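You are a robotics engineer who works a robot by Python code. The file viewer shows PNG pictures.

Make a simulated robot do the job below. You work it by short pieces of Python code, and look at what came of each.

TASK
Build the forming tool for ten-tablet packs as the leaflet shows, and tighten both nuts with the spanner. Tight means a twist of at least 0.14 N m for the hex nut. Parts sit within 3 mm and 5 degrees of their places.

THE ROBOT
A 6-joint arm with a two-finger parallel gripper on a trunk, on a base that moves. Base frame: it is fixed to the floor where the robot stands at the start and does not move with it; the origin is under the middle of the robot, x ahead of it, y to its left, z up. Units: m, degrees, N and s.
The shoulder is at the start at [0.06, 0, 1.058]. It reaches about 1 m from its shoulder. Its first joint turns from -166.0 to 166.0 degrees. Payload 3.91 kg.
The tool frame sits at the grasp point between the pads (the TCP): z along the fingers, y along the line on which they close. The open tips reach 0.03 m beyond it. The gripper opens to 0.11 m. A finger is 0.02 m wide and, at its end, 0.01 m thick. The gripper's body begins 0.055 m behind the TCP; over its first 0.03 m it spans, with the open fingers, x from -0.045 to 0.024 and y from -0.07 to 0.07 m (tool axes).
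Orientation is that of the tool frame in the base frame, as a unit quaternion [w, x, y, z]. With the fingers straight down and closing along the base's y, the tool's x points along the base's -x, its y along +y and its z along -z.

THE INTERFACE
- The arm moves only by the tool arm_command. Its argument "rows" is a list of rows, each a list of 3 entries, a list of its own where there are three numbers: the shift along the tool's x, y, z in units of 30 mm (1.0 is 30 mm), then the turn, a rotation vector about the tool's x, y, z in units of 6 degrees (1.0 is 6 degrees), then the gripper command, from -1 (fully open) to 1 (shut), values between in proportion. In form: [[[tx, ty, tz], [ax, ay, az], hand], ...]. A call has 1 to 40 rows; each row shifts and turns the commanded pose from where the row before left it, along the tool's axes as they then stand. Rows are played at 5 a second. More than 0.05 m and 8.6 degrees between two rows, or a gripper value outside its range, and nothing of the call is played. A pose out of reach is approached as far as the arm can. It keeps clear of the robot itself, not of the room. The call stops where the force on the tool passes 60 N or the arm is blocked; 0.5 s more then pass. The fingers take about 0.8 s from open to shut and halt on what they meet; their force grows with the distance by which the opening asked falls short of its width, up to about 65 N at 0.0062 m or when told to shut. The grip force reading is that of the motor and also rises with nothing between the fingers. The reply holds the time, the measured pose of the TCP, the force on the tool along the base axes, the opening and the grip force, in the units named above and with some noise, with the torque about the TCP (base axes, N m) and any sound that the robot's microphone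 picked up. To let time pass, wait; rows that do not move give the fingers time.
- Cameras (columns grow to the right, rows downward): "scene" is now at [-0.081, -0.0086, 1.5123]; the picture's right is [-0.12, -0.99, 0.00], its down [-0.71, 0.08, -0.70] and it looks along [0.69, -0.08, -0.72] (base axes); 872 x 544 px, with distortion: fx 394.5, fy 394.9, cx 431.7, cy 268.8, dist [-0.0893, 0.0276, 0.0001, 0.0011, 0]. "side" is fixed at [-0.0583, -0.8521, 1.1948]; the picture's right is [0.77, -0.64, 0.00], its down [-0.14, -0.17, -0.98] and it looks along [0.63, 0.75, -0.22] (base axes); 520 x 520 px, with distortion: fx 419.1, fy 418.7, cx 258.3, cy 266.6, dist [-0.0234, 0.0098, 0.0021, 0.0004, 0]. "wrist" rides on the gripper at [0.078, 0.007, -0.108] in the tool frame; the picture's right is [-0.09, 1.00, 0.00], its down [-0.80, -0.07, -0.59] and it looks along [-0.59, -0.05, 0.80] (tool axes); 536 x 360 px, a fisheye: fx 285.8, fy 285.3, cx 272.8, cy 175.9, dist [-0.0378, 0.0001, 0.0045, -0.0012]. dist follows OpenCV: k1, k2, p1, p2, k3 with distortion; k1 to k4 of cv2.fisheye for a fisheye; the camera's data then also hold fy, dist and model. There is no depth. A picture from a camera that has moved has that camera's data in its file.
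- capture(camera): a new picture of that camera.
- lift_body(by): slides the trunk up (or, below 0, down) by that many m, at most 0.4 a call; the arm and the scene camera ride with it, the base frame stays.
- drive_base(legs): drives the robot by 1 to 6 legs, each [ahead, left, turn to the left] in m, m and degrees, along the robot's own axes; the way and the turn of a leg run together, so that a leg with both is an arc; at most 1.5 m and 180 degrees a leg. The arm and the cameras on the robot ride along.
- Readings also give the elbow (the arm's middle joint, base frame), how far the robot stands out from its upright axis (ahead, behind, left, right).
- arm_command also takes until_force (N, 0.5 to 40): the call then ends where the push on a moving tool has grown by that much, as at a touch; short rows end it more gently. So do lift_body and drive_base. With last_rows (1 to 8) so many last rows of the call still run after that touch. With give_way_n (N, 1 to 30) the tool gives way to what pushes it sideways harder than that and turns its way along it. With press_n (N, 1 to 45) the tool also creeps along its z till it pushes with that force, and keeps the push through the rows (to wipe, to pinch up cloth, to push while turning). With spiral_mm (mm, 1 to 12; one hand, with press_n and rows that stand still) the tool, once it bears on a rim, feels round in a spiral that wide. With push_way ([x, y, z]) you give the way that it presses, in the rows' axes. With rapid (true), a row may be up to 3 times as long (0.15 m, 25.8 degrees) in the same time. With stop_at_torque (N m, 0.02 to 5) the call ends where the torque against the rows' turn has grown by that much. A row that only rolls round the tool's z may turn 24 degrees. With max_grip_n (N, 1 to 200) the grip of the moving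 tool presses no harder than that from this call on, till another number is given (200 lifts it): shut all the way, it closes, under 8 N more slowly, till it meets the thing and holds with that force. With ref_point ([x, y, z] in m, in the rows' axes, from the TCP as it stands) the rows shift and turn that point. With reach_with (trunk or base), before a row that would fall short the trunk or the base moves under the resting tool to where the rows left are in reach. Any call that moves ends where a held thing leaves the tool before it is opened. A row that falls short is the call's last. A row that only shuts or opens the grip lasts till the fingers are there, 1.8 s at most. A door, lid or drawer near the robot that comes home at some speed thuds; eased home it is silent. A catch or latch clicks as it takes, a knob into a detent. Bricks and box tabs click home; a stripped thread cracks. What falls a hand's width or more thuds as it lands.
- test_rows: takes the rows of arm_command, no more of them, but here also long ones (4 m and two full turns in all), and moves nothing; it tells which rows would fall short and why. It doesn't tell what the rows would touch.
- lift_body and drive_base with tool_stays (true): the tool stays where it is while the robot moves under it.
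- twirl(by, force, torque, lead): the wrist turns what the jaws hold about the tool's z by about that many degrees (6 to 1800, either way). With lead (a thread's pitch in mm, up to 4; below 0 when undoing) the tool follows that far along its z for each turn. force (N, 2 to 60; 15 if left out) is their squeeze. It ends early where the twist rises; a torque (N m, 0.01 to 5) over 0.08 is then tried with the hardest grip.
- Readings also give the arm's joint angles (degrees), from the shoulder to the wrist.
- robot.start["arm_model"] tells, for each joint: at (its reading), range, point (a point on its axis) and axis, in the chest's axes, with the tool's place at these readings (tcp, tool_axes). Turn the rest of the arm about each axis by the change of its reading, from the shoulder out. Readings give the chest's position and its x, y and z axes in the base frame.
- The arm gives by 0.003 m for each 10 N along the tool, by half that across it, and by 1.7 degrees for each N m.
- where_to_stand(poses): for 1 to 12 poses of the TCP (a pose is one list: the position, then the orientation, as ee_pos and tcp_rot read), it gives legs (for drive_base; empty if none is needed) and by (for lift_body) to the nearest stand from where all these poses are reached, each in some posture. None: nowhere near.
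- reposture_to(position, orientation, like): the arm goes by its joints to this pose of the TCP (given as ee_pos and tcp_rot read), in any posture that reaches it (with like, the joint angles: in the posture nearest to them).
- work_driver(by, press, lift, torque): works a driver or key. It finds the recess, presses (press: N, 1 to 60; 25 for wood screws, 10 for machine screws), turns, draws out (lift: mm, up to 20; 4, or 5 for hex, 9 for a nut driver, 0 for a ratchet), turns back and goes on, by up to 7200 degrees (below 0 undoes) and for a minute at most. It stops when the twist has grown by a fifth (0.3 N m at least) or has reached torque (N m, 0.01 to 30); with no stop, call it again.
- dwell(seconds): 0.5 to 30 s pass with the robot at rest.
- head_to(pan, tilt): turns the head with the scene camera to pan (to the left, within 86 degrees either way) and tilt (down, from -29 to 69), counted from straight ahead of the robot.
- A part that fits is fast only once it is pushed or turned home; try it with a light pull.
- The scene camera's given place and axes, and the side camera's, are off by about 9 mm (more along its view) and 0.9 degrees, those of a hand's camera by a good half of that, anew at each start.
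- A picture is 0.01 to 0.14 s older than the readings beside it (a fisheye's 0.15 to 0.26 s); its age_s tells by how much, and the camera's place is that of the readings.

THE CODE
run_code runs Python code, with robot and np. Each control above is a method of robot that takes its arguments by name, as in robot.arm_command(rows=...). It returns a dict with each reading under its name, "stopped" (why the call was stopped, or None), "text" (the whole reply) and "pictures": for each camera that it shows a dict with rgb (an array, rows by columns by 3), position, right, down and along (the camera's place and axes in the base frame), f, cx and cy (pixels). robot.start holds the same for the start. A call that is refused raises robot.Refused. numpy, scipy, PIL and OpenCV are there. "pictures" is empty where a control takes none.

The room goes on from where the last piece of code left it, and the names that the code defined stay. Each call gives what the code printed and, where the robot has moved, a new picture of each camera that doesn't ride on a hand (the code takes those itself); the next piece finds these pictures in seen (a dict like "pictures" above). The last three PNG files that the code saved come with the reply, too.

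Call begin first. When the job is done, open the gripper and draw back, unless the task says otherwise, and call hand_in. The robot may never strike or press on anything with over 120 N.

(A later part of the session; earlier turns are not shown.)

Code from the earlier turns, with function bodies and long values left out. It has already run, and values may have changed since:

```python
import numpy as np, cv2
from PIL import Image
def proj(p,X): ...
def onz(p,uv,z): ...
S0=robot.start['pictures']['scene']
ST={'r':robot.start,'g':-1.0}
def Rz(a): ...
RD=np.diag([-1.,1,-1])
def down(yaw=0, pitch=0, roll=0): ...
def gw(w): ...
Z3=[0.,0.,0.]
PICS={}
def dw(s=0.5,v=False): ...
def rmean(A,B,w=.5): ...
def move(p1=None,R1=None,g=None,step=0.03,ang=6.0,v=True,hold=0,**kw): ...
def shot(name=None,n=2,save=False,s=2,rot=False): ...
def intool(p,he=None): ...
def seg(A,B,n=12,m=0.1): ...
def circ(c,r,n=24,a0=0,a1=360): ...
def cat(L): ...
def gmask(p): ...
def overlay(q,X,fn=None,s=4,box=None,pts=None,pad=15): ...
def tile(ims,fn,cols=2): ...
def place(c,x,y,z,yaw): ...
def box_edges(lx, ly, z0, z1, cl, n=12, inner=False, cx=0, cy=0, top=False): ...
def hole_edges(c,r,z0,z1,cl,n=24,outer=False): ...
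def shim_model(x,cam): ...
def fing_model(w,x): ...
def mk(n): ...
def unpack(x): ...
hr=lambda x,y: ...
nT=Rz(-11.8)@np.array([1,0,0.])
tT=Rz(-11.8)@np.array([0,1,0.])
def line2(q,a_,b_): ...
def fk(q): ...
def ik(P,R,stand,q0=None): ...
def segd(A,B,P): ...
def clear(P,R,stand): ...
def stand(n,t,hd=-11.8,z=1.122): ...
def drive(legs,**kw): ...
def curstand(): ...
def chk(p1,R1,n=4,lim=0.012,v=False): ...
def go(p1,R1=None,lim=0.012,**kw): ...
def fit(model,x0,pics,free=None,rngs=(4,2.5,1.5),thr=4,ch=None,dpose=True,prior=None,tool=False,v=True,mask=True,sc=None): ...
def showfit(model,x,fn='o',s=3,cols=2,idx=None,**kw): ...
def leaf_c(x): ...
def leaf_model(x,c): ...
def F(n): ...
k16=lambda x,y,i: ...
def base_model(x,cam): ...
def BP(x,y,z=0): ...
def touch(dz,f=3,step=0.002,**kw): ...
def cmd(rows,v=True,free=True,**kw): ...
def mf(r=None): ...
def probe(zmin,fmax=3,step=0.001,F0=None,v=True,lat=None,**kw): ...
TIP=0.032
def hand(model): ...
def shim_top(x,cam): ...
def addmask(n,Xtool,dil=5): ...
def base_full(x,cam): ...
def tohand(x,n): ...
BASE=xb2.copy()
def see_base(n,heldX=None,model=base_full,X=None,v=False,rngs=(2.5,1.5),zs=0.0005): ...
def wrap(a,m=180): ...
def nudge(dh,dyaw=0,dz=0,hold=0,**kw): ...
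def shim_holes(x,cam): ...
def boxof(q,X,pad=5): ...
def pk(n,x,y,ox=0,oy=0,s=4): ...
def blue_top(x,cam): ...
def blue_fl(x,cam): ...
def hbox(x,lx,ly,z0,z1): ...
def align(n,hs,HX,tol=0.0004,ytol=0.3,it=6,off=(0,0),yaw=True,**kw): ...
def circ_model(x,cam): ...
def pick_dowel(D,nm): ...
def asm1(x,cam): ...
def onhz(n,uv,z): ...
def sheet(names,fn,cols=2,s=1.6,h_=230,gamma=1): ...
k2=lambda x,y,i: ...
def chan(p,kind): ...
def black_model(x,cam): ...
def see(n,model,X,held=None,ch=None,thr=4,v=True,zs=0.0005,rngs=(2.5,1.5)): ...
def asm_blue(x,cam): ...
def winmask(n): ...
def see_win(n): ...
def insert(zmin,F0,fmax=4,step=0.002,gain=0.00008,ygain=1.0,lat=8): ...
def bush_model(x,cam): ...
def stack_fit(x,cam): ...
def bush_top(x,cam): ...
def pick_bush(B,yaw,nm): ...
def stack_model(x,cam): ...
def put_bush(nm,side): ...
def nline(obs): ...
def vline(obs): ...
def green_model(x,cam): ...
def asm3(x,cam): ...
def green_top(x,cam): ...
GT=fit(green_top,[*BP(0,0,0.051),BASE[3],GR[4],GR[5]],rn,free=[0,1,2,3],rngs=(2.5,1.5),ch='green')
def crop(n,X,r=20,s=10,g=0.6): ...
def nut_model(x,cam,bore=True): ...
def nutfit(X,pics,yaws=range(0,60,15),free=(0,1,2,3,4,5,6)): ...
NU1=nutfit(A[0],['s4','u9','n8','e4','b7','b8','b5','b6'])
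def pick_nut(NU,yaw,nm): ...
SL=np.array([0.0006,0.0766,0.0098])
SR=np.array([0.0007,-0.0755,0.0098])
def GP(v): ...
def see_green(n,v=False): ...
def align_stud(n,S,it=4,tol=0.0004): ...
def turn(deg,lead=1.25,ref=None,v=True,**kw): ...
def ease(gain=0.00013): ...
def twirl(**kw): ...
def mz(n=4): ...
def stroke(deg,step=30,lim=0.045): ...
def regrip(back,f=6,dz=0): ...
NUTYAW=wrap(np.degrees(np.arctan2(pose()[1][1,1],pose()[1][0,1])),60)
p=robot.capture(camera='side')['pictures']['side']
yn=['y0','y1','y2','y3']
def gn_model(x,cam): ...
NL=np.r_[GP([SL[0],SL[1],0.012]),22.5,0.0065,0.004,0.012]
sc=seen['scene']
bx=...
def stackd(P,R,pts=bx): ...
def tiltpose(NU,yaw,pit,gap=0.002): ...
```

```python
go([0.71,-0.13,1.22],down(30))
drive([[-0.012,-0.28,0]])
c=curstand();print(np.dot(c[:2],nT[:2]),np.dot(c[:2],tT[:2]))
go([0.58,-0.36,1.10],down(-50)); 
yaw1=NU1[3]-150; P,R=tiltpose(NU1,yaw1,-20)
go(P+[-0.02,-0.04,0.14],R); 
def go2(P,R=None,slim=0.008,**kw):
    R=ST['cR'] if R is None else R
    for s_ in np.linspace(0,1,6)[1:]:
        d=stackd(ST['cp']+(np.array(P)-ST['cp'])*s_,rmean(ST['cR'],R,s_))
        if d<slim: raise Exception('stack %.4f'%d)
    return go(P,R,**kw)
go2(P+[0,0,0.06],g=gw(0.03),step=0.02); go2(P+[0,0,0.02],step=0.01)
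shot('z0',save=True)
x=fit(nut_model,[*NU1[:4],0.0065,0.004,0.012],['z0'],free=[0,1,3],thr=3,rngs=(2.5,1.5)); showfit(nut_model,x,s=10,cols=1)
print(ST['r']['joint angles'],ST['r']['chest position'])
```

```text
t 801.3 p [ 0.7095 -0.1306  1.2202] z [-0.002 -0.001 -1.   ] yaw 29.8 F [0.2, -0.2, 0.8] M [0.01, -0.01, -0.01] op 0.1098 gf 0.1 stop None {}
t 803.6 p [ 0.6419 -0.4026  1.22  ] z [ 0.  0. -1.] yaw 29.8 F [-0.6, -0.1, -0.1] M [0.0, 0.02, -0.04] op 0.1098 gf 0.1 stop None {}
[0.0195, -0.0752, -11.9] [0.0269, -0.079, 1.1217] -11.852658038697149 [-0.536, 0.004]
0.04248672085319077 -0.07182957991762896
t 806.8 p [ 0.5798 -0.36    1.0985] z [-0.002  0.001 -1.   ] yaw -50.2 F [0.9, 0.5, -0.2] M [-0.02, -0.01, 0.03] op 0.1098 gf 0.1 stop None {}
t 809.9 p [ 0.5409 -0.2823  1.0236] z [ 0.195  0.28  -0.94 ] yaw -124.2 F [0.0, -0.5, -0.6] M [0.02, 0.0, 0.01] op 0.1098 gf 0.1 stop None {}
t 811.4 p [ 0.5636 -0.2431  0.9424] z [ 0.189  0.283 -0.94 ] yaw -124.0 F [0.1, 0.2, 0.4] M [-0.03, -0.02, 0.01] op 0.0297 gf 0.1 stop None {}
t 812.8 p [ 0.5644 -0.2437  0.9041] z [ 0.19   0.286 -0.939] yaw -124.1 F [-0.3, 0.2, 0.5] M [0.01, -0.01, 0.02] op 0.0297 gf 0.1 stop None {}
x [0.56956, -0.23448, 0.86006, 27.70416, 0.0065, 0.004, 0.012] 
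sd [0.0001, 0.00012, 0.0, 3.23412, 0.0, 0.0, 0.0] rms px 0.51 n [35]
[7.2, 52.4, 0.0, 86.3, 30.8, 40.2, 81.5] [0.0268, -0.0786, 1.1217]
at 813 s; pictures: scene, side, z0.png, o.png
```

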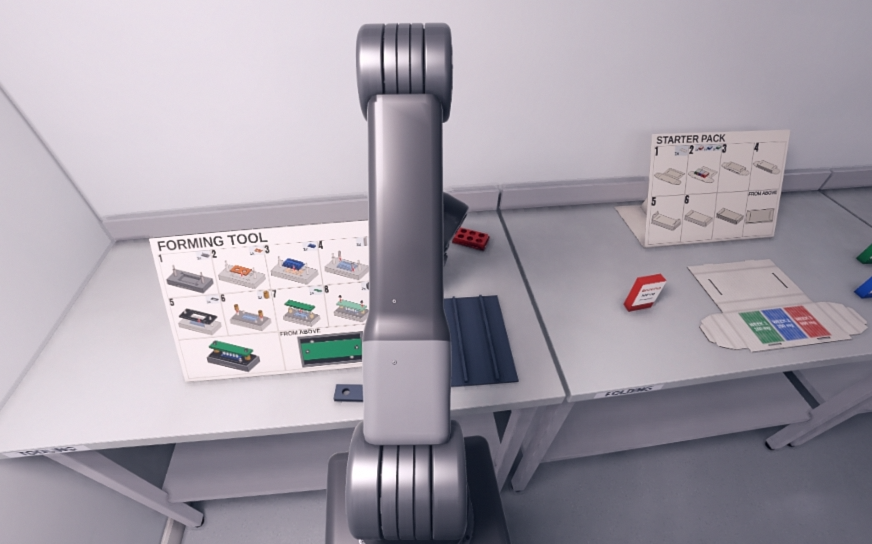

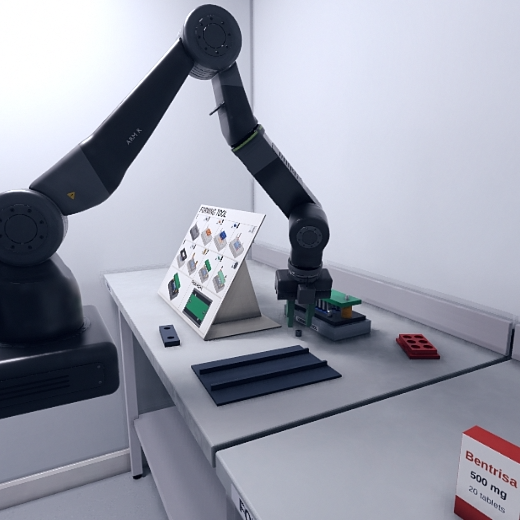

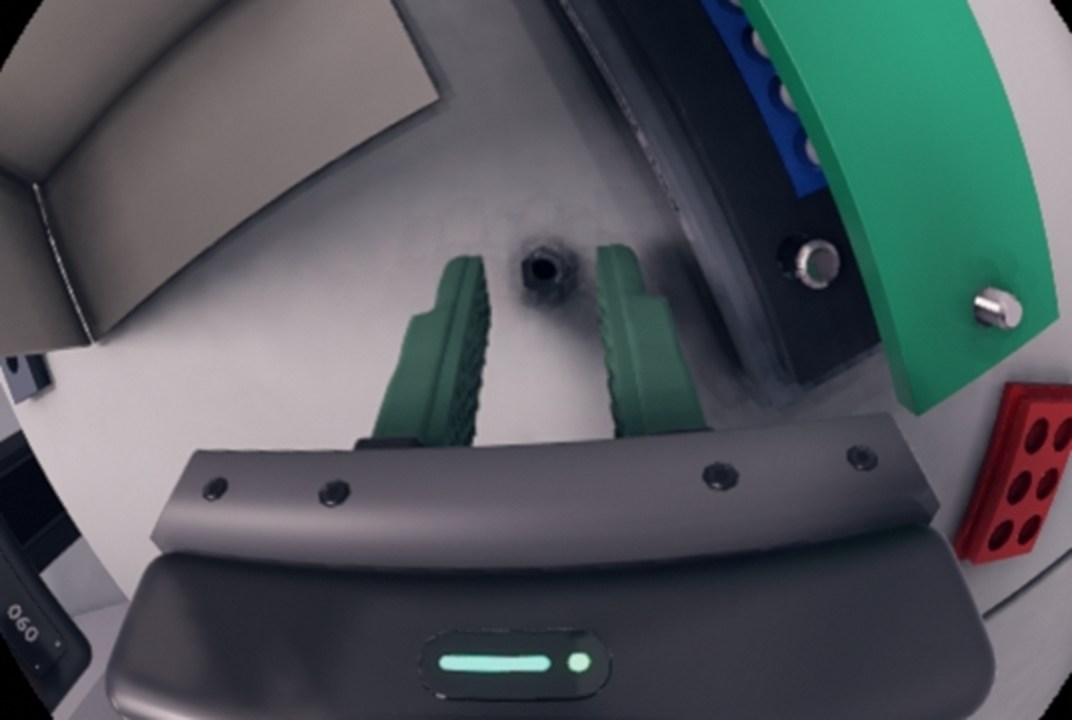

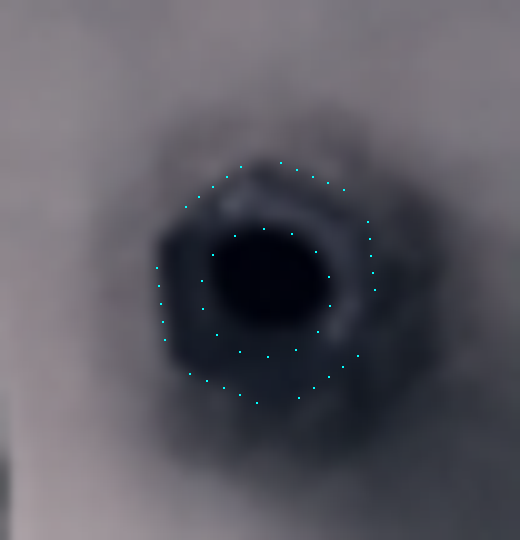

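```python
P=P+[0.0002,0.0004,0]
move(P+[0,0,0.008],step=0.006); dw(1); F0=mf(); probe(P[2],1.5,step=0.003,F0=F0)
zg=ST['cp'][2]
cmd([[Z3,Z3,1.0]]*6,max_grip_n=20); print(mf())
move(ST['cp']+[0,0,0.01],step=0.004); go2(ST['cp']+[-0.005,-0.02,0.035],step=0.015)
shot('z1',save=True)
NF=np.array([0.555,-0.405]); dxy=NF-NU1[:2]
go2([P[0]+dxy[0],P[1]+dxy[1],zg+0.04]); move([P[0]+dxy[0],P[1]+dxy[1],zg+0.006],step=0.01)
dw(1); F0=mf(); probe(zg-0.003,1.2,step=0.0012,F0=F0)
cmd([[Z3,Z3,gw(0.026)]]*4)
move(ST['cp']+[0,0,0.03],step=0.008)
go2([NF[0],NF[1],0.94],down(-60),ang=8); shot('z2')
go2([NF[0],NF[1],0.92],down(NU1[3]-30),ang=8); shot('z3')
NU1b=nutfit([*NF,0.8603],['z2','z3'],free=(0,1,3)); showfit(nut_model,NU1b,s=10)
```

```text
t 814.3 p [ 0.5641 -0.2445  0.8928] z [ 0.19   0.286 -0.939] yaw -124.1 F [0.4, -0.8, -0.5] M [0.01, 0.01, 0.03] op 0.0297 gf 0.0 stop None {}
cz 0.8890 [0.5651, -0.243, 0.8899] [ 0.  -0.1 -0.5] [0.0, 0.01, 0.01] 0.0297  
cz 0.8860 [0.5647, -0.244, 0.887] [ 0.1  0.1 -0.6] [0.02, 0.01, 0.04] 0.0297  
cz 0.8838 [0.5632, -0.2444, 0.8839] [ 0.5  0.3 -0.5] [0.0, 0.0, 0.01] 0.0297  
t 820.7 p [ 0.5645 -0.2437  0.8861] z [ 0.194  0.283 -0.939] yaw -124.3 F [-0.3, -0.2, -0.7] M [0.0, 0.03, 0.01] op 0.0124 gf 20.3 stop None {}
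[ 0.07  0.01 -0.01]
t 821.9 p [ 0.5644 -0.2432  0.8944] z [ 0.193  0.284 -0.939] yaw -124.3 F [-0.2, 0.4, 0.2] M [0.01, 0.02, -0.03] op 0.0124 gf 20.6 stop None {}
t 822.9 p [ 0.5581 -0.2643  0.9304] z [ 0.193  0.284 -0.939] yaw -124.3 F [0.5, 0.1, -0.7] M [0.02, 0.03, -0.02] op 0.0124 gf 20.1 stop None {}
t 824.9 p [ 0.5509 -0.4131  0.9233] z [ 0.193  0.285 -0.939] yaw -124.3 F [0.2, 0.7, -0.2] M [0.0, -0.01, 0.0] op 0.0124 gf 19.9 stop None {}
t 826.0 p [ 0.551  -0.4134  0.8908] z [ 0.193  0.284 -0.939] yaw -124.3 F [-0.1, -0.4, 0.3] M [0.01, 0.01, 0.0] op 0.0124 gf 20.5 stop None {}
cz 0.8887 [0.5511, -0.412, 0.8889] [0.2 0.4 0.1] [0.03, 0.02, -0.02] 0.0124  
cz 0.8875 [0.5503, -0.4125, 0.8881] [ 0.1  0.1 -0.5] [0.0, 0.0, 0.0] 0.0124  
cz 0.8863 [0.55, -0.4128, 0.8873] [-0.1  0.4 -0.1] [0.01, 0.02, 0.01] 0.0124  
cz 0.8851 [0.5516, -0.4133, 0.885] [-0.2  0.1  0.8] [-0.01, -0.01, 0.02] 0.0124  
cz 0.8839 [0.5515, -0.4138, 0.885] [-0.6  1.5  4.9] [0.07, 0.02, -0.03] 0.0124  
t 833.0 p [ 0.5495 -0.4145  0.8853] z [ 0.192  0.286 -0.939] yaw -124.2 F [-0.2, 0.7, -0.4] M [-0.02, -0.01, 0.0] op 0.0264 gf 0.0 stop None {}
t 834.2 p [ 0.5505 -0.4128  0.9149] z [ 0.19   0.286 -0.939] yaw -124.2 F [-0.1, -0.5, 0.3] M [0.02, -0.04, 0.01] op 0.0264 gf 0.1 stop None {}
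t 836.4 p [ 0.5565 -0.4036  0.9401] z [ 0.  0. -1.] yaw -59.7 F [0.2, -0.1, -0.5] M [-0.02, 0.04, -0.01] op 0.0264 gf 0.1 stop None {}
t 838.9 p [ 0.5546 -0.4043  0.9211] z [-0.    -0.002 -1.   ] yaw -3.7 F [-1.2, -0.7, -0.8] M [0.01, 0.02, 0.0] op 0.0264 gf 0.1 stop None {}
x [0.55601, -0.40576, 0.8603, 25.17226, 0.0065, 0.0042, 0.0115] 
sd [0.00047, 0.00039, 0.0, 2.04325, 0.0, 0.0, 0.0] rms px 0.29 n [43, 36]
at 839 s; pictures: scene, side, z1.png, o.png
```

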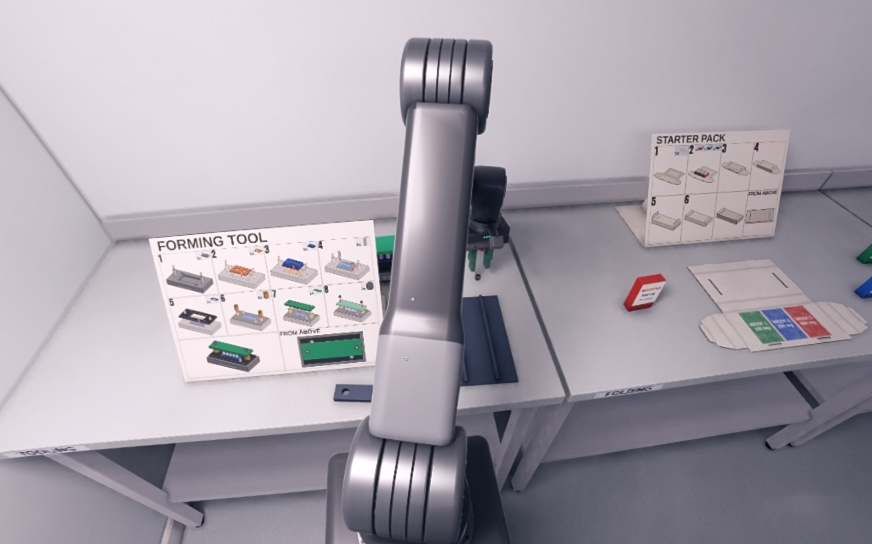

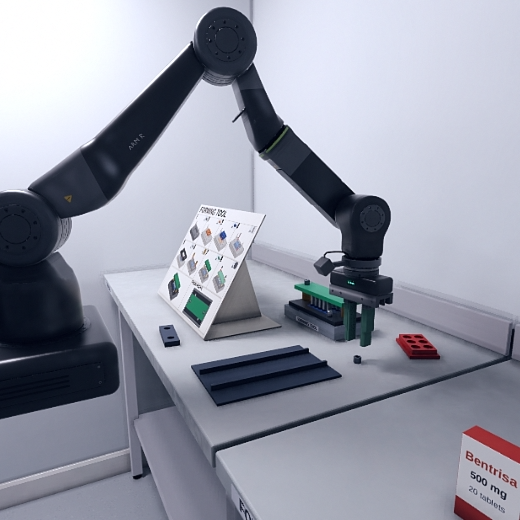

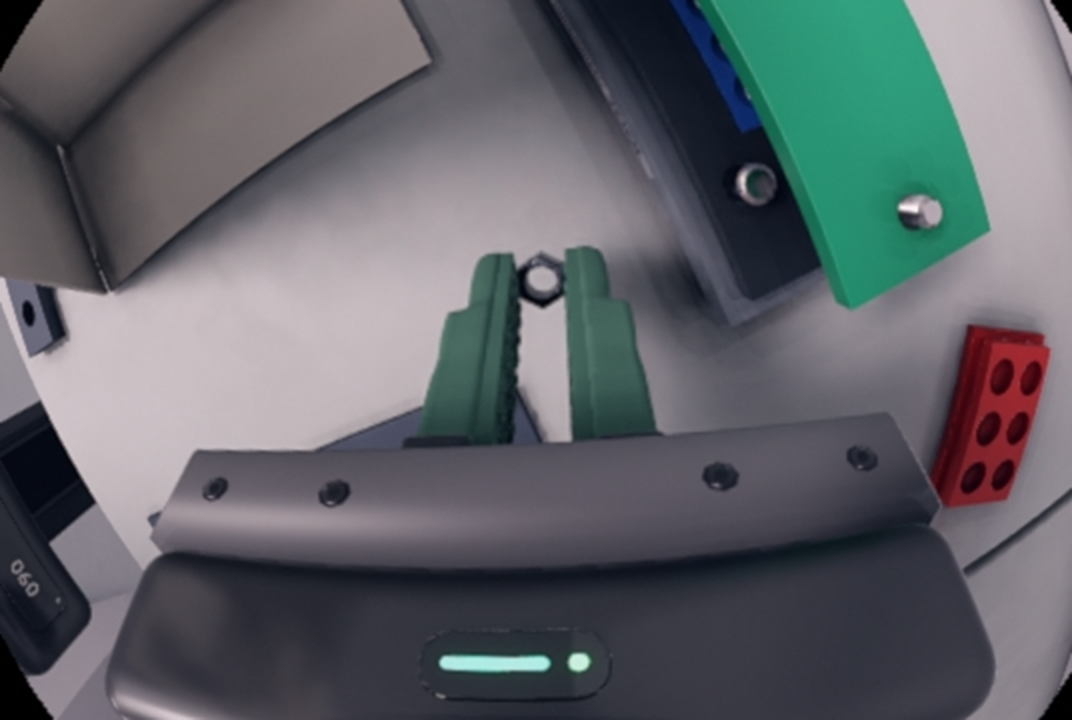

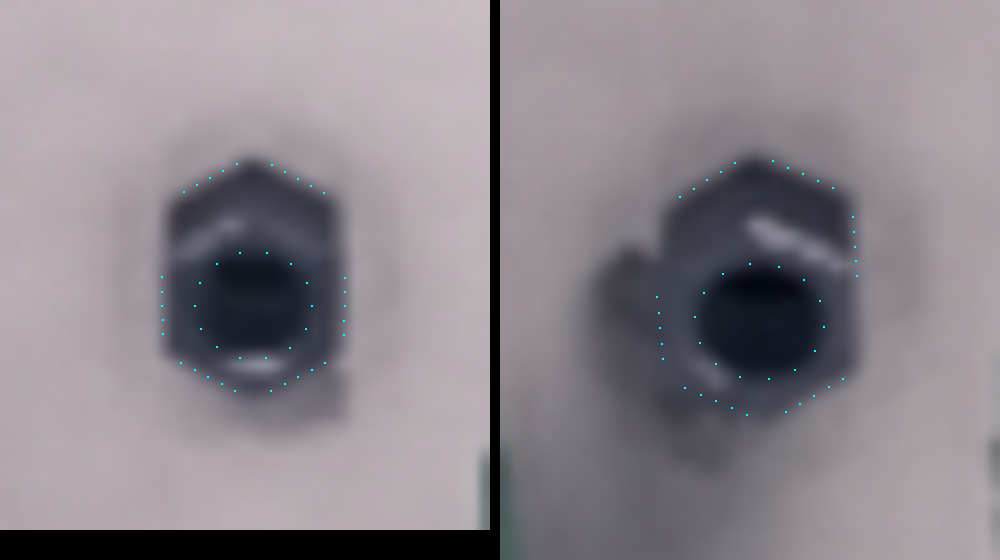

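```python
NU1b[4:]=[0.0065,0.004,0.012]
hs=pick_nut(NU1b,NU1b[3]-30,'wa')
hs[1]=0; HX=hbox(hs,0.0075,0.0075,-0.012,0)
go([0.58,-0.38,1.0]); 
for i,(dx,dy,yw) in enumerate([(0.035,0.03,0),(0.02,-0.0,45),(0.0,0.035,90)]):
    go(GP([SR[0]+dx,SR[1]+dy,0.065]),down(GT[3]+yw),ang=8); shot('ra%d'%i); addmask('ra%d'%i,HX)
GT0=GT.copy()
GT=fit(green_top,GT,['ra0','ra1','ra2'],free=[0,1,2,3],rngs=(2.5,1.5),ch='green',prior={2:(GT0[2],0.0005)})
print(Rz(-GT0[3])@(GT[:3]-GT0[:3]))
ims=[]
for q in fit.cams:
    X=np.vstack([circ(GP(SR),0.0035,12)[0]]); u=proj(q,X).mean(0)
    ims.append(overlay(q,X,s=10,box=(int(u[0])-22,int(u[1])-22,int(u[0])+22,int(u[1])+22)))
tile(ims,'o2',3)
```

```text
t 840.1 p [ 0.5558 -0.4053  0.9047] z [ 0.  0. -1.] yaw -4.8 F [-0.2, -0.1, 0.4] M [0.03, -0.03, -0.01] op 0.0304 gf 0.0 stop None {}
clear 0.118 [ 15.  60.   0.  76.   0.  44. -22.]
x [-0.00035, 0.0002, -0.04459, 29.96796, 0.0065, 0.004, 0.012, -0.07678, 0.04939] 
sd [0.00027, 9e-05, 0.00054, 0.39615, 0.0, 0.0, 0.0, 0.0, 0.0] rms px 0.32 n [35]
cz 0.8863 [0.5554, -0.4043, 0.8856] [ 0.3  0.  -0.1] [0.01, 0.0, 0.01] 0.0304  
cz 0.8838 [0.5566, -0.4055, 0.884] [-0.3  0.3  0.2] [0.0, 0.01, 0.01] 0.0304  
x [0.00016, 3e-05, -0.02356, 30.02032, 0.0065, 0.004, 0.012, -0.03857, 0.01132] 
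sd [0.0003, 0.0001, 0.00053, 0.3955, 0.0, 0.0, 0.0, 0.0, 0.0] rms px 0.31 n [37]
t 847.6 p [ 0.5559 -0.404   0.8848] z [ 0.002  0.002 -1.   ] yaw -4.8 F [-0.1, -0.7, -0.3] M [0.0, 0.01, 0.01] op 0.0122 gf 17.9 stop None {}
[0.03 0.09 0.1 ]
t 848.6 p [ 0.557  -0.4046  0.895 ] z [ 0.002  0.002 -1.   ] yaw -4.8 F [-0.9, -0.5, -0.2] M [0.04, 0.01, 0.02] op 0.0122 gf 17.8 stop None {}
t 849.5 p [ 0.5584 -0.4057  0.9351] z [ 0.002  0.002 -1.   ] yaw -4.8 F [-0.4, -0.6, -0.5] M [-0.01, -0.01, -0.01] op 0.0122 gf 18.1 stop None {}
x [-0.00038, 0.00039, -0.02356, 30.0, 0.0065, 0.004, 0.012, 0.0, 0.0] 
sd [0.00011, 0.00014, 0.0, 0.0, 0.0, 0.0, 0.0, 0.0, 0.0] rms px 0.57 n [33]
t 851.1 p [ 0.5808 -0.3778  1.0004] z [ 0.002  0.002 -1.   ] yaw -4.8 F [0.3, 0.6, -0.4] M [-0.01, 0.0, -0.01] op 0.0122 gf 18.0 stop None {}
t 852.8 p [ 0.6975 -0.2731  0.9933] z [ 0.  0. -1.] yaw -11.0 F [-0.9, -0.2, -0.2] M [0.01, 0.0, -0.01] op 0.0122 gf 17.5 stop None {}
t 854.8 p [ 0.6766 -0.3003  0.994 ] z [ 0.002 -0.001 -1.   ] yaw 33.8 F [-1.0, 0.1, 0.1] M [-0.01, 0.01, 0.01] op 0.0122 gf 17.8 stop None {}
t 857.6 p [ 0.6631 -0.2619  0.9943] z [ 0.003 -0.003 -1.   ] yaw 79.3 F [1.0, -0.5, -0.1] M [-0.03, 0.02, 0.0] op 0.0122 gf 18.3 stop None {}
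x [0.67096, -0.22168, 0.92854, -10.90315, 0.02783, 0.09175] 
sd [0.00039, 0.00042, 0.00038, 0.0932, 0.0, 0.0] rms px 0.34 n [77, 27, 34]
[-0.0003  0.0005  0.0004]
at 858 s; pictures: scene, side, o.png, o2.png
```

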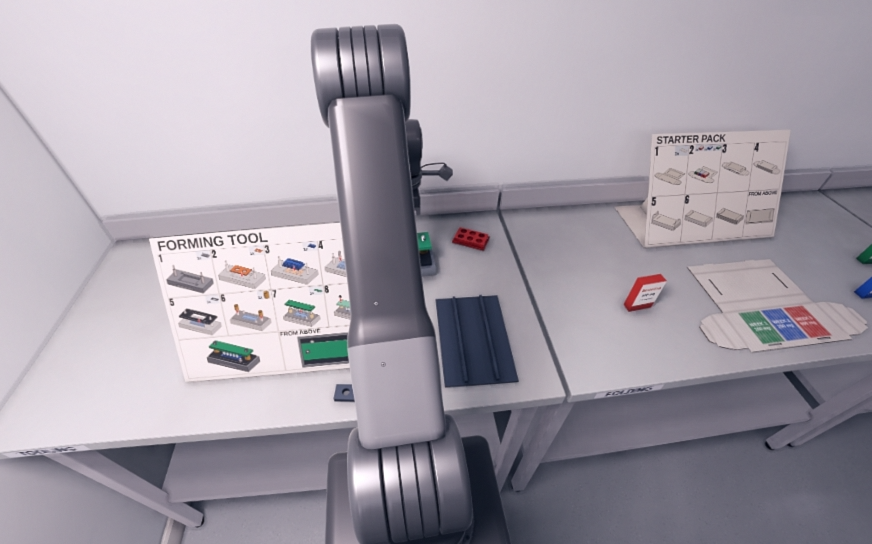

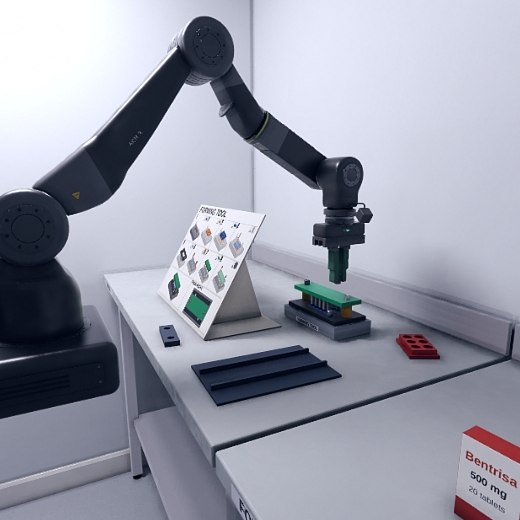

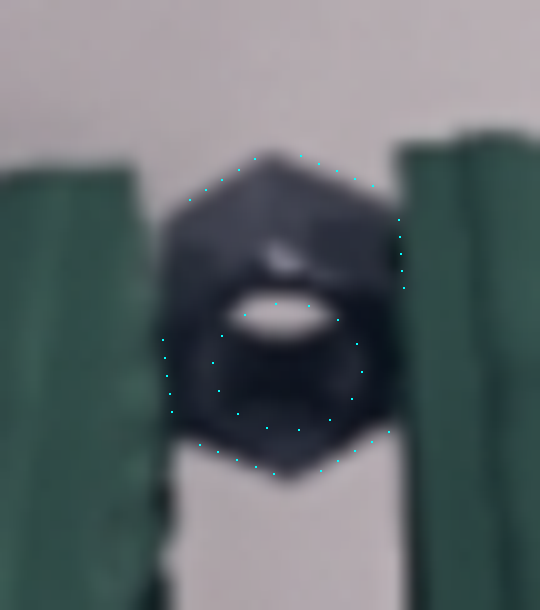

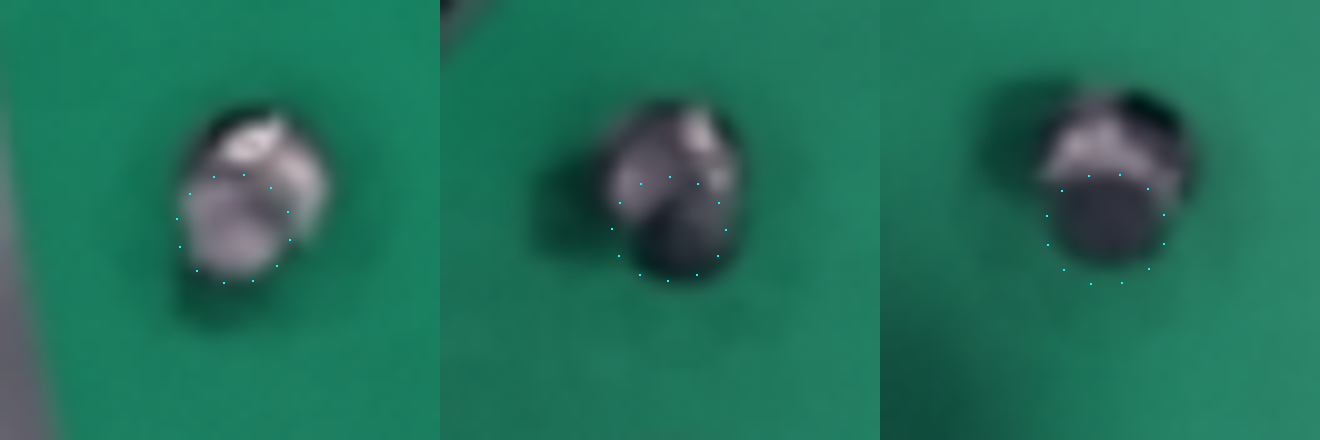

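```python
hs[:2]=[0.0,0.0]
go(GP(SR)+[0,0,0.05],down(GT[3]+50),ang=8); move(GP(SR)+[0,0,0.039],step=0.005)
hb,tg=align_stud('xa',SR,it=3,tol=0.0005)
dw(1);F0=mf();print(F0)
insert(0.9665,F0,fmax=2.5,step=0.0012,gain=0.00012)
hb,tg=align_stud('xb',SR,it=1)
q=intool(PICS['xb']); overlay(q,np.vstack([hand(green_top)(hb,q['position'])[0],circ(tg,0.0035,12)[0]@RD]),'o',s=8,box=(220,90,330,180))
```

```text
t 859.7 p [ 0.657  -0.2969  0.9896] z [ 0.006  0.    -1.   ] yaw 39.4 F [-1.7, 0.0, 0.5] M [-0.01, -0.04, 0.02] op 0.0122 gf 18.2 stop None {}
t 860.7 p [ 0.6568 -0.2955  0.9776] z [ 0.003 -0.003 -1.   ] yaw 39.4 F [0.7, -0.8, 0.0] M [-0.03, -0.01, -0.05] op 0.0122 gf 18.1 stop None {}
e [ 0.07 -0.05] gap 0.0039 [ 0.1  0.1 -0.1] [0.6567, -0.2955, 0.9776] n 36
[-0.1   0.1  -0.31]
cz 0.9762 [0.6565, -0.2973, 0.9765] [ 0.3 -0.1 -0. ] [0.02, 0.01, 0.0] 0.0122  
cz 0.9750 [0.6571, -0.2967, 0.9758] [-0.  -0.3  0.2] [-0.01, 0.01, -0.02] 0.0122  
cz 0.9738 [0.6576, -0.2967, 0.9732] [0.7 0.3 0.6] [0.01, -0.02, 0.0] 0.0122  
cz 0.9726 [0.6573, -0.296, 0.9722] [0.1 0.6 0.2] [0.02, 0.02, 0.02] 0.0122  
cz 0.9714 [0.6568, -0.2959, 0.9714] [ 0.3  0.  -0. ] [0.05, 0.01, 0.02] 0.0122  
cz 0.9702 [0.6565, -0.2959, 0.9704] [0.4 0.4 0.5] [-0.01, 0.02, 0.01] 0.0122  
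cz 0.9690 [0.6563, -0.296, 0.9695] [0.2 0.8 2.8] [-0.01, -0.02, 0.03] 0.0122  
e [-0.39 -0.37] gap -0.0046 [0.1 0.8 2.2] [0.6563, -0.296, 0.9695] n 38
at 869 s; pictures: scene, side, o.png
```

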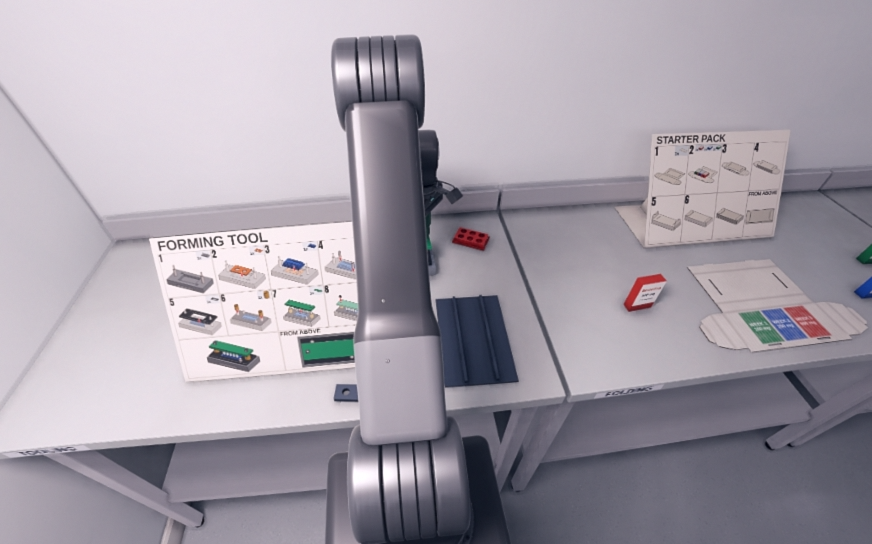

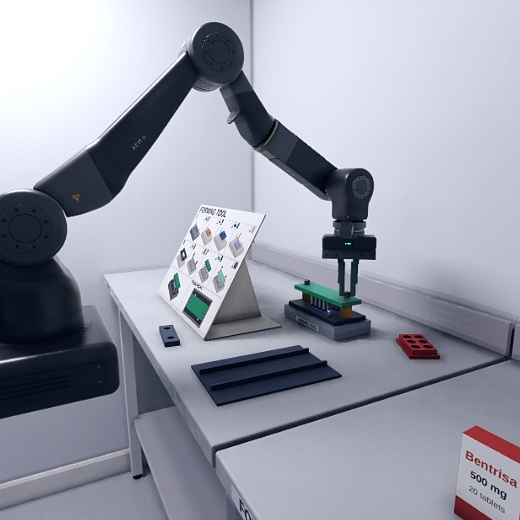

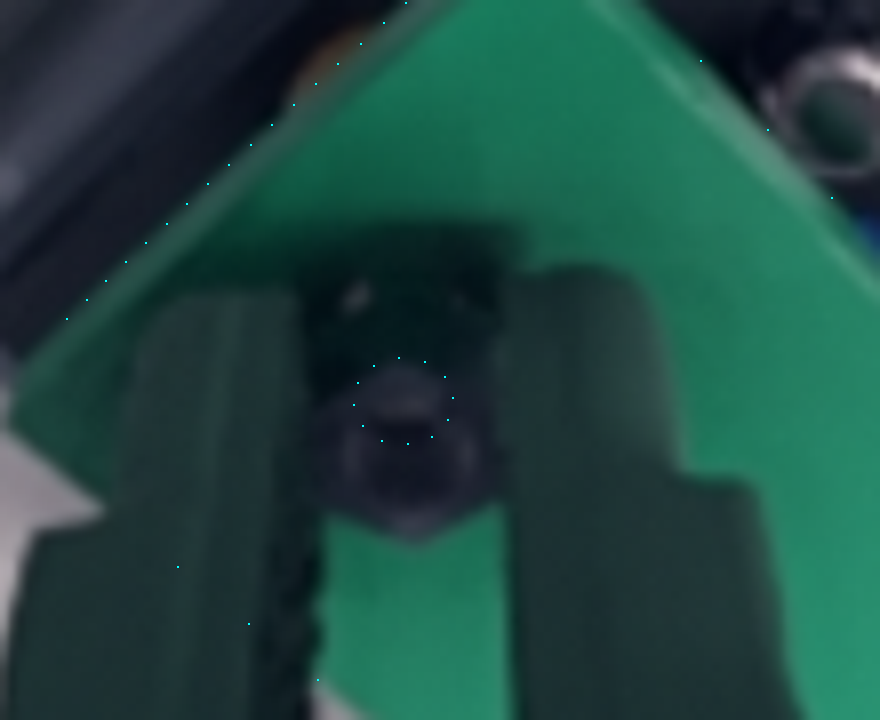

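```python
ease(); tot=0
for i in range(5):
    r=turn(40); tot+=40
    if abs(r['moment'][2])>0.1 or r['stopped'] or np.linalg.norm(mf()-F0)>9: raise Exception('resistance')
    ease()
for i in range(3):
    r=move(ST['cp']+[0,0,0.0008],hold=4,v=False,free=False); print(ST['cp'][2],r['ee_pos'],mf()-F0)
    if (mf()-F0)[2]<-3: break
held=(mf()-F0)[2]<-2.5
r=move(ST['cp']-[0,0,0.0008*(i+1)],hold=4,v=False,free=False); print(ST['cp'][2],r['ee_pos'],mf()-F0,held)
if held:
    for k in range(3):
        regrip(300,dz=-0.0008)
        seated=stroke(300,step=60); tot+=300
        if seated: break
print(tot)
```

```text
yaw -0.6 cz 0.9688 [0.6564, -0.2959, 0.9694] [1.  2.3 2.7] [0.03, -0.02, 0.0] 0.0122 -12.9  
yaw -41.0 cz 0.9687 [0.6565, -0.2957, 0.9692] [0.4 0.  2.5] [0.01, -0.02, 0.0] 0.0122 27.5  
yaw -80.9 cz 0.9685 [0.6566, -0.2955, 0.9691] [ 0.2 -0.1  2.6] [-0.03, -0.03, -0.02] 0.0122 67.5  
yaw -121.1 cz 0.9684 [0.6575, -0.2949, 0.9679] [1.5 2.7 2.1] [0.04, 0.01, -0.02] 0.0122 107.5  
yaw -160.9 cz 0.9683 [0.6577, -0.295, 0.9677] [ 0.5 -0.  -0.1] [0.03, -0.01, 0.0] 0.0122 147.4  
0.9690699987087581 [0.6577, -0.295, 0.9678] [ 0.47 -0.15 -2.83]
0.9698699987087581 [0.6577, -0.295, 0.9678] [-0.05  0.27 -3.51]
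0.9682699987087581 [0.6577, -0.295, 0.9677] [ 0.03  0.14 -0.76] True
t 890.1 p [ 0.6577 -0.2948  0.9666] z [ 0.003  0.001 -1.   ] yaw -221.0 F [0.1, 0.1, 0.0] M [0.03, -0.02, -0.02] op 0.0126 gf 8.9 stop None {}
yaw 79.0 cz 0.9673 [0.6574, -0.2953, 0.9665] [0.2 0.  0.5] [0.04, -0.03, -0.01] 0.0126 -92.7  
yaw 19.1 cz 0.9671 [0.6575, -0.2954, 0.9663] [0.5 0.2 0.3] [-0.01, -0.04, 0.0] 0.0126 -32.6  
yaw -40.7 cz 0.9669 [0.6576, -0.2955, 0.9662] [0.3 0.  0.1] [0.0, -0.03, 0.03] 0.0126 27.3  
yaw -101.0 cz 0.9667 [0.6573, -0.2954, 0.9664] [ 0.2 -0.1 -2.5] [0.01, 0.03, 0.01] 0.0126 87.7  
yaw -160.7 cz 0.9660 [0.6572, -0.2954, 0.9663] [0.  0.  0.1] [0.07, -0.01, 0.03] 0.0126 147.2  
t 912.0 p [ 0.6572 -0.2953  0.966 ] z [ 0.004 -0.001 -1.   ] yaw -221.0 F [0.3, 0.3, 0.7] M [-0.03, -0.01, -0.02] op 0.0124 gf 21.8 stop None {}
yaw 79.1 cz 0.9651 [0.6579, -0.2945, 0.9674] [ 3.  -1.2  2.3] [-0.01, 0.0, -0.02] 0.0124 -92.3  
yaw 19.2 cz 0.9654 [0.6581, -0.2949, 0.9672] [1.  2.4 0.5] [-0.03, -0.03, 0.0] 0.0124 -32.9  
yaw -41.2 cz 0.9652 [0.6581, -0.2947, 0.9671] [-1.5 -2.7  0.2] [-0.06, -0.02, 0.04] 0.0124 28.0  
yaw -101.0 cz 0.9650 [0.6581, -0.2948, 0.9669] [-1.  -2.6  0.3] [-0.02, 0.05, -0.04] 0.0124 87.9  
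yaw -161.1 cz 0.9647 [0.6588, -0.2955, 0.9652] [-2.1  0.9  0.2] [0.08, 0.11, 0.0] 0.0124 147.6  
t 933.7 p [ 0.658  -0.2962  0.9659] z [ 0.003 -0.003 -1.   ] yaw -221.1 F [0.5, 0.9, -0.1] M [0.02, -0.02, -0.03] op 0.0127 gf 4.1 stop None {}
yaw 79.0 cz 0.9641 [0.6574, -0.2964, 0.9658] [-1.  -2.1  0.2] [-0.04, 0.04, -0.01] 0.0127 -92.2  
yaw 19.1 cz 0.9639 [0.6565, -0.2951, 0.9662] [-0.   0.1  0.3] [0.03, 0.03, -0.01] 0.0127 -32.3  
yaw -41.2 cz 0.9637 [0.657, -0.295, 0.9662] [-0.9  3.3  0.3] [0.08, 0.05, 0.01] 0.0127 27.3  
yaw -100.7 cz 0.9635 [0.6566, -0.2944, 0.9655] [ 0.   0.7 -0.1] [0.04, -0.06, -0.03] 0.0127 87.1  
yaw -161.0 cz 0.9633 [0.6563, -0.2948, 0.9654] [1.5 2.2 0.1] [0.07, -0.05, -0.02] 0.0127 147.2  
1100
at 946 s; pictures: scene, side
```

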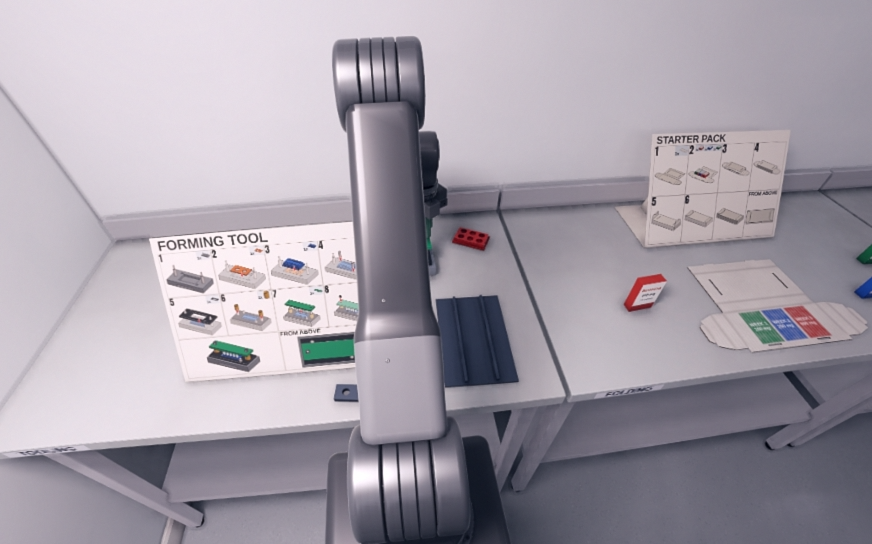

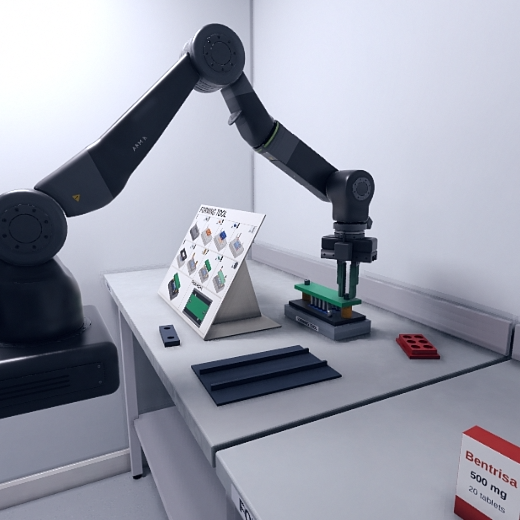

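```python
def stroke2(deg,step=20):
    op0=ST['r']['opening']; done=0; y0=ST['r']['joint angles'][-1]
    while done<deg-1:
        r=turn(min(step,deg-done),stop_at_torque=0.06); done=r['joint angles'][-1]-y0
        if r['stopped'] or r['moment'][2]>0.045 or r['opening']>op0+0.0003:
            m=mz(); print('check mz %.3f'%m,ST['r']['opening'],ST['r']['gripper_force'])
            if m>0.025 or ST['r']['opening']>op0+0.0003 or r['stopped']: return True,done
        f=mf()-F0; d=np.where(np.abs(f)>1.0,f,0)*np.array([1.3e-4,1.3e-4,2e-4])
        if np.any(d): move(ST['cp']+d,v=False,free=False)
    return False,done
regrip(300)
if ST['r']['gripper_force']>11: regrip(0.1)
print(stroke2(300))
```

```text
t 954.0 p [ 0.6577 -0.2975  0.9659] z [ 0. -0. -1.] yaw -220.7 F [1.0, 0.1, -0.1] M [0.0, 0.01, 0.02] op 0.0125 gf 7.5 stop None {}
yaw 119.0 cz 0.9635 [0.6574, -0.2976, 0.9658] [ 2.4 -1.1  0.3] [-0.02, -0.03, -0.03] 0.0125 -132.4  
yaw 99.4 cz 0.9634 [0.6574, -0.2976, 0.9658] [-0.2 -0.1  0. ] [0.04, 0.0, 0.0] 0.0125 -112.7  
yaw 79.1 cz 0.9633 [0.6571, -0.2976, 0.9658] [-0.3  0.2  0. ] [0.0, 0.01, -0.03] 0.0125 -92.4  
yaw 58.8 cz 0.9633 [0.6579, -0.2965, 0.9666] [-2.8  1.6  0.2] [0.04, 0.05, -0.02] 0.0125 -72.7  
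yaw 39.2 cz 0.9632 [0.6578, -0.2961, 0.9668] [-0.7  0.2 -0.1] [0.03, 0.0, 0.0] 0.0125 -52.5  
yaw 18.9 cz 0.9631 [0.6572, -0.2947, 0.9655] [0.2 0.9 0.3] [0.02, -0.01, -0.01] 0.0125 -32.4  
yaw -1.1 cz 0.9631 [0.6572, -0.2945, 0.9656] [-3.   0.7  0.5] [0.0, 0.08, -0.03] 0.0125 -12.2  
yaw -21.0 cz 0.9630 [0.6572, -0.2943, 0.9656] [-0.   0.4 -0.2] [0.04, 0.01, 0.0] 0.0125 7.6  
yaw -41.0 cz 0.9629 [0.6573, -0.2943, 0.9656] [ 0.9  3.1 -0.1] [0.08, 0.0, 0.04] 0.0125 27.4  
yaw -60.8 cz 0.9629 [0.6574, -0.2943, 0.9657] [0.2 0.6 0.4] [0.02, -0.01, -0.01] 0.0125 47.1  
yaw -81.1 cz 0.9628 [0.6576, -0.2942, 0.9657] [ 0.1  0.2 -0.1] [0.01, -0.05, -0.04] 0.0125 67.3  
yaw -100.9 cz 0.9627 [0.6566, -0.2948, 0.9663] [ 3.  -0.7 -0.4] [-0.01, -0.07, 0.02] 0.0125 87.5  
yaw -121.2 cz 0.9626 [0.6569, -0.2949, 0.9665] [ 2.9 -0.6 -2.2] [-0.02, -0.06, 0.05] 0.0125 107.8  
check mz 0.018 0.0125 7.3
yaw -140.8 cz 0.9622 [0.6569, -0.2951, 0.9667] [ 0.  -0.   0.2] [0.02, -0.01, 0.01] 0.0125 127.4  
yaw -156.8 cz 0.9670 [0.6582, -0.2949, 0.967] [-0.4 -0.4  0.8] [-0.02, -0.01, -0.04] 0.0125 143.5 stopped in row 3: the torque grew by the amount asked; the commanded pose is now the measured one 
check mz -0.015 0.0125 7.3
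(True, 296.1)
at 981 s; pictures: scene, side
```

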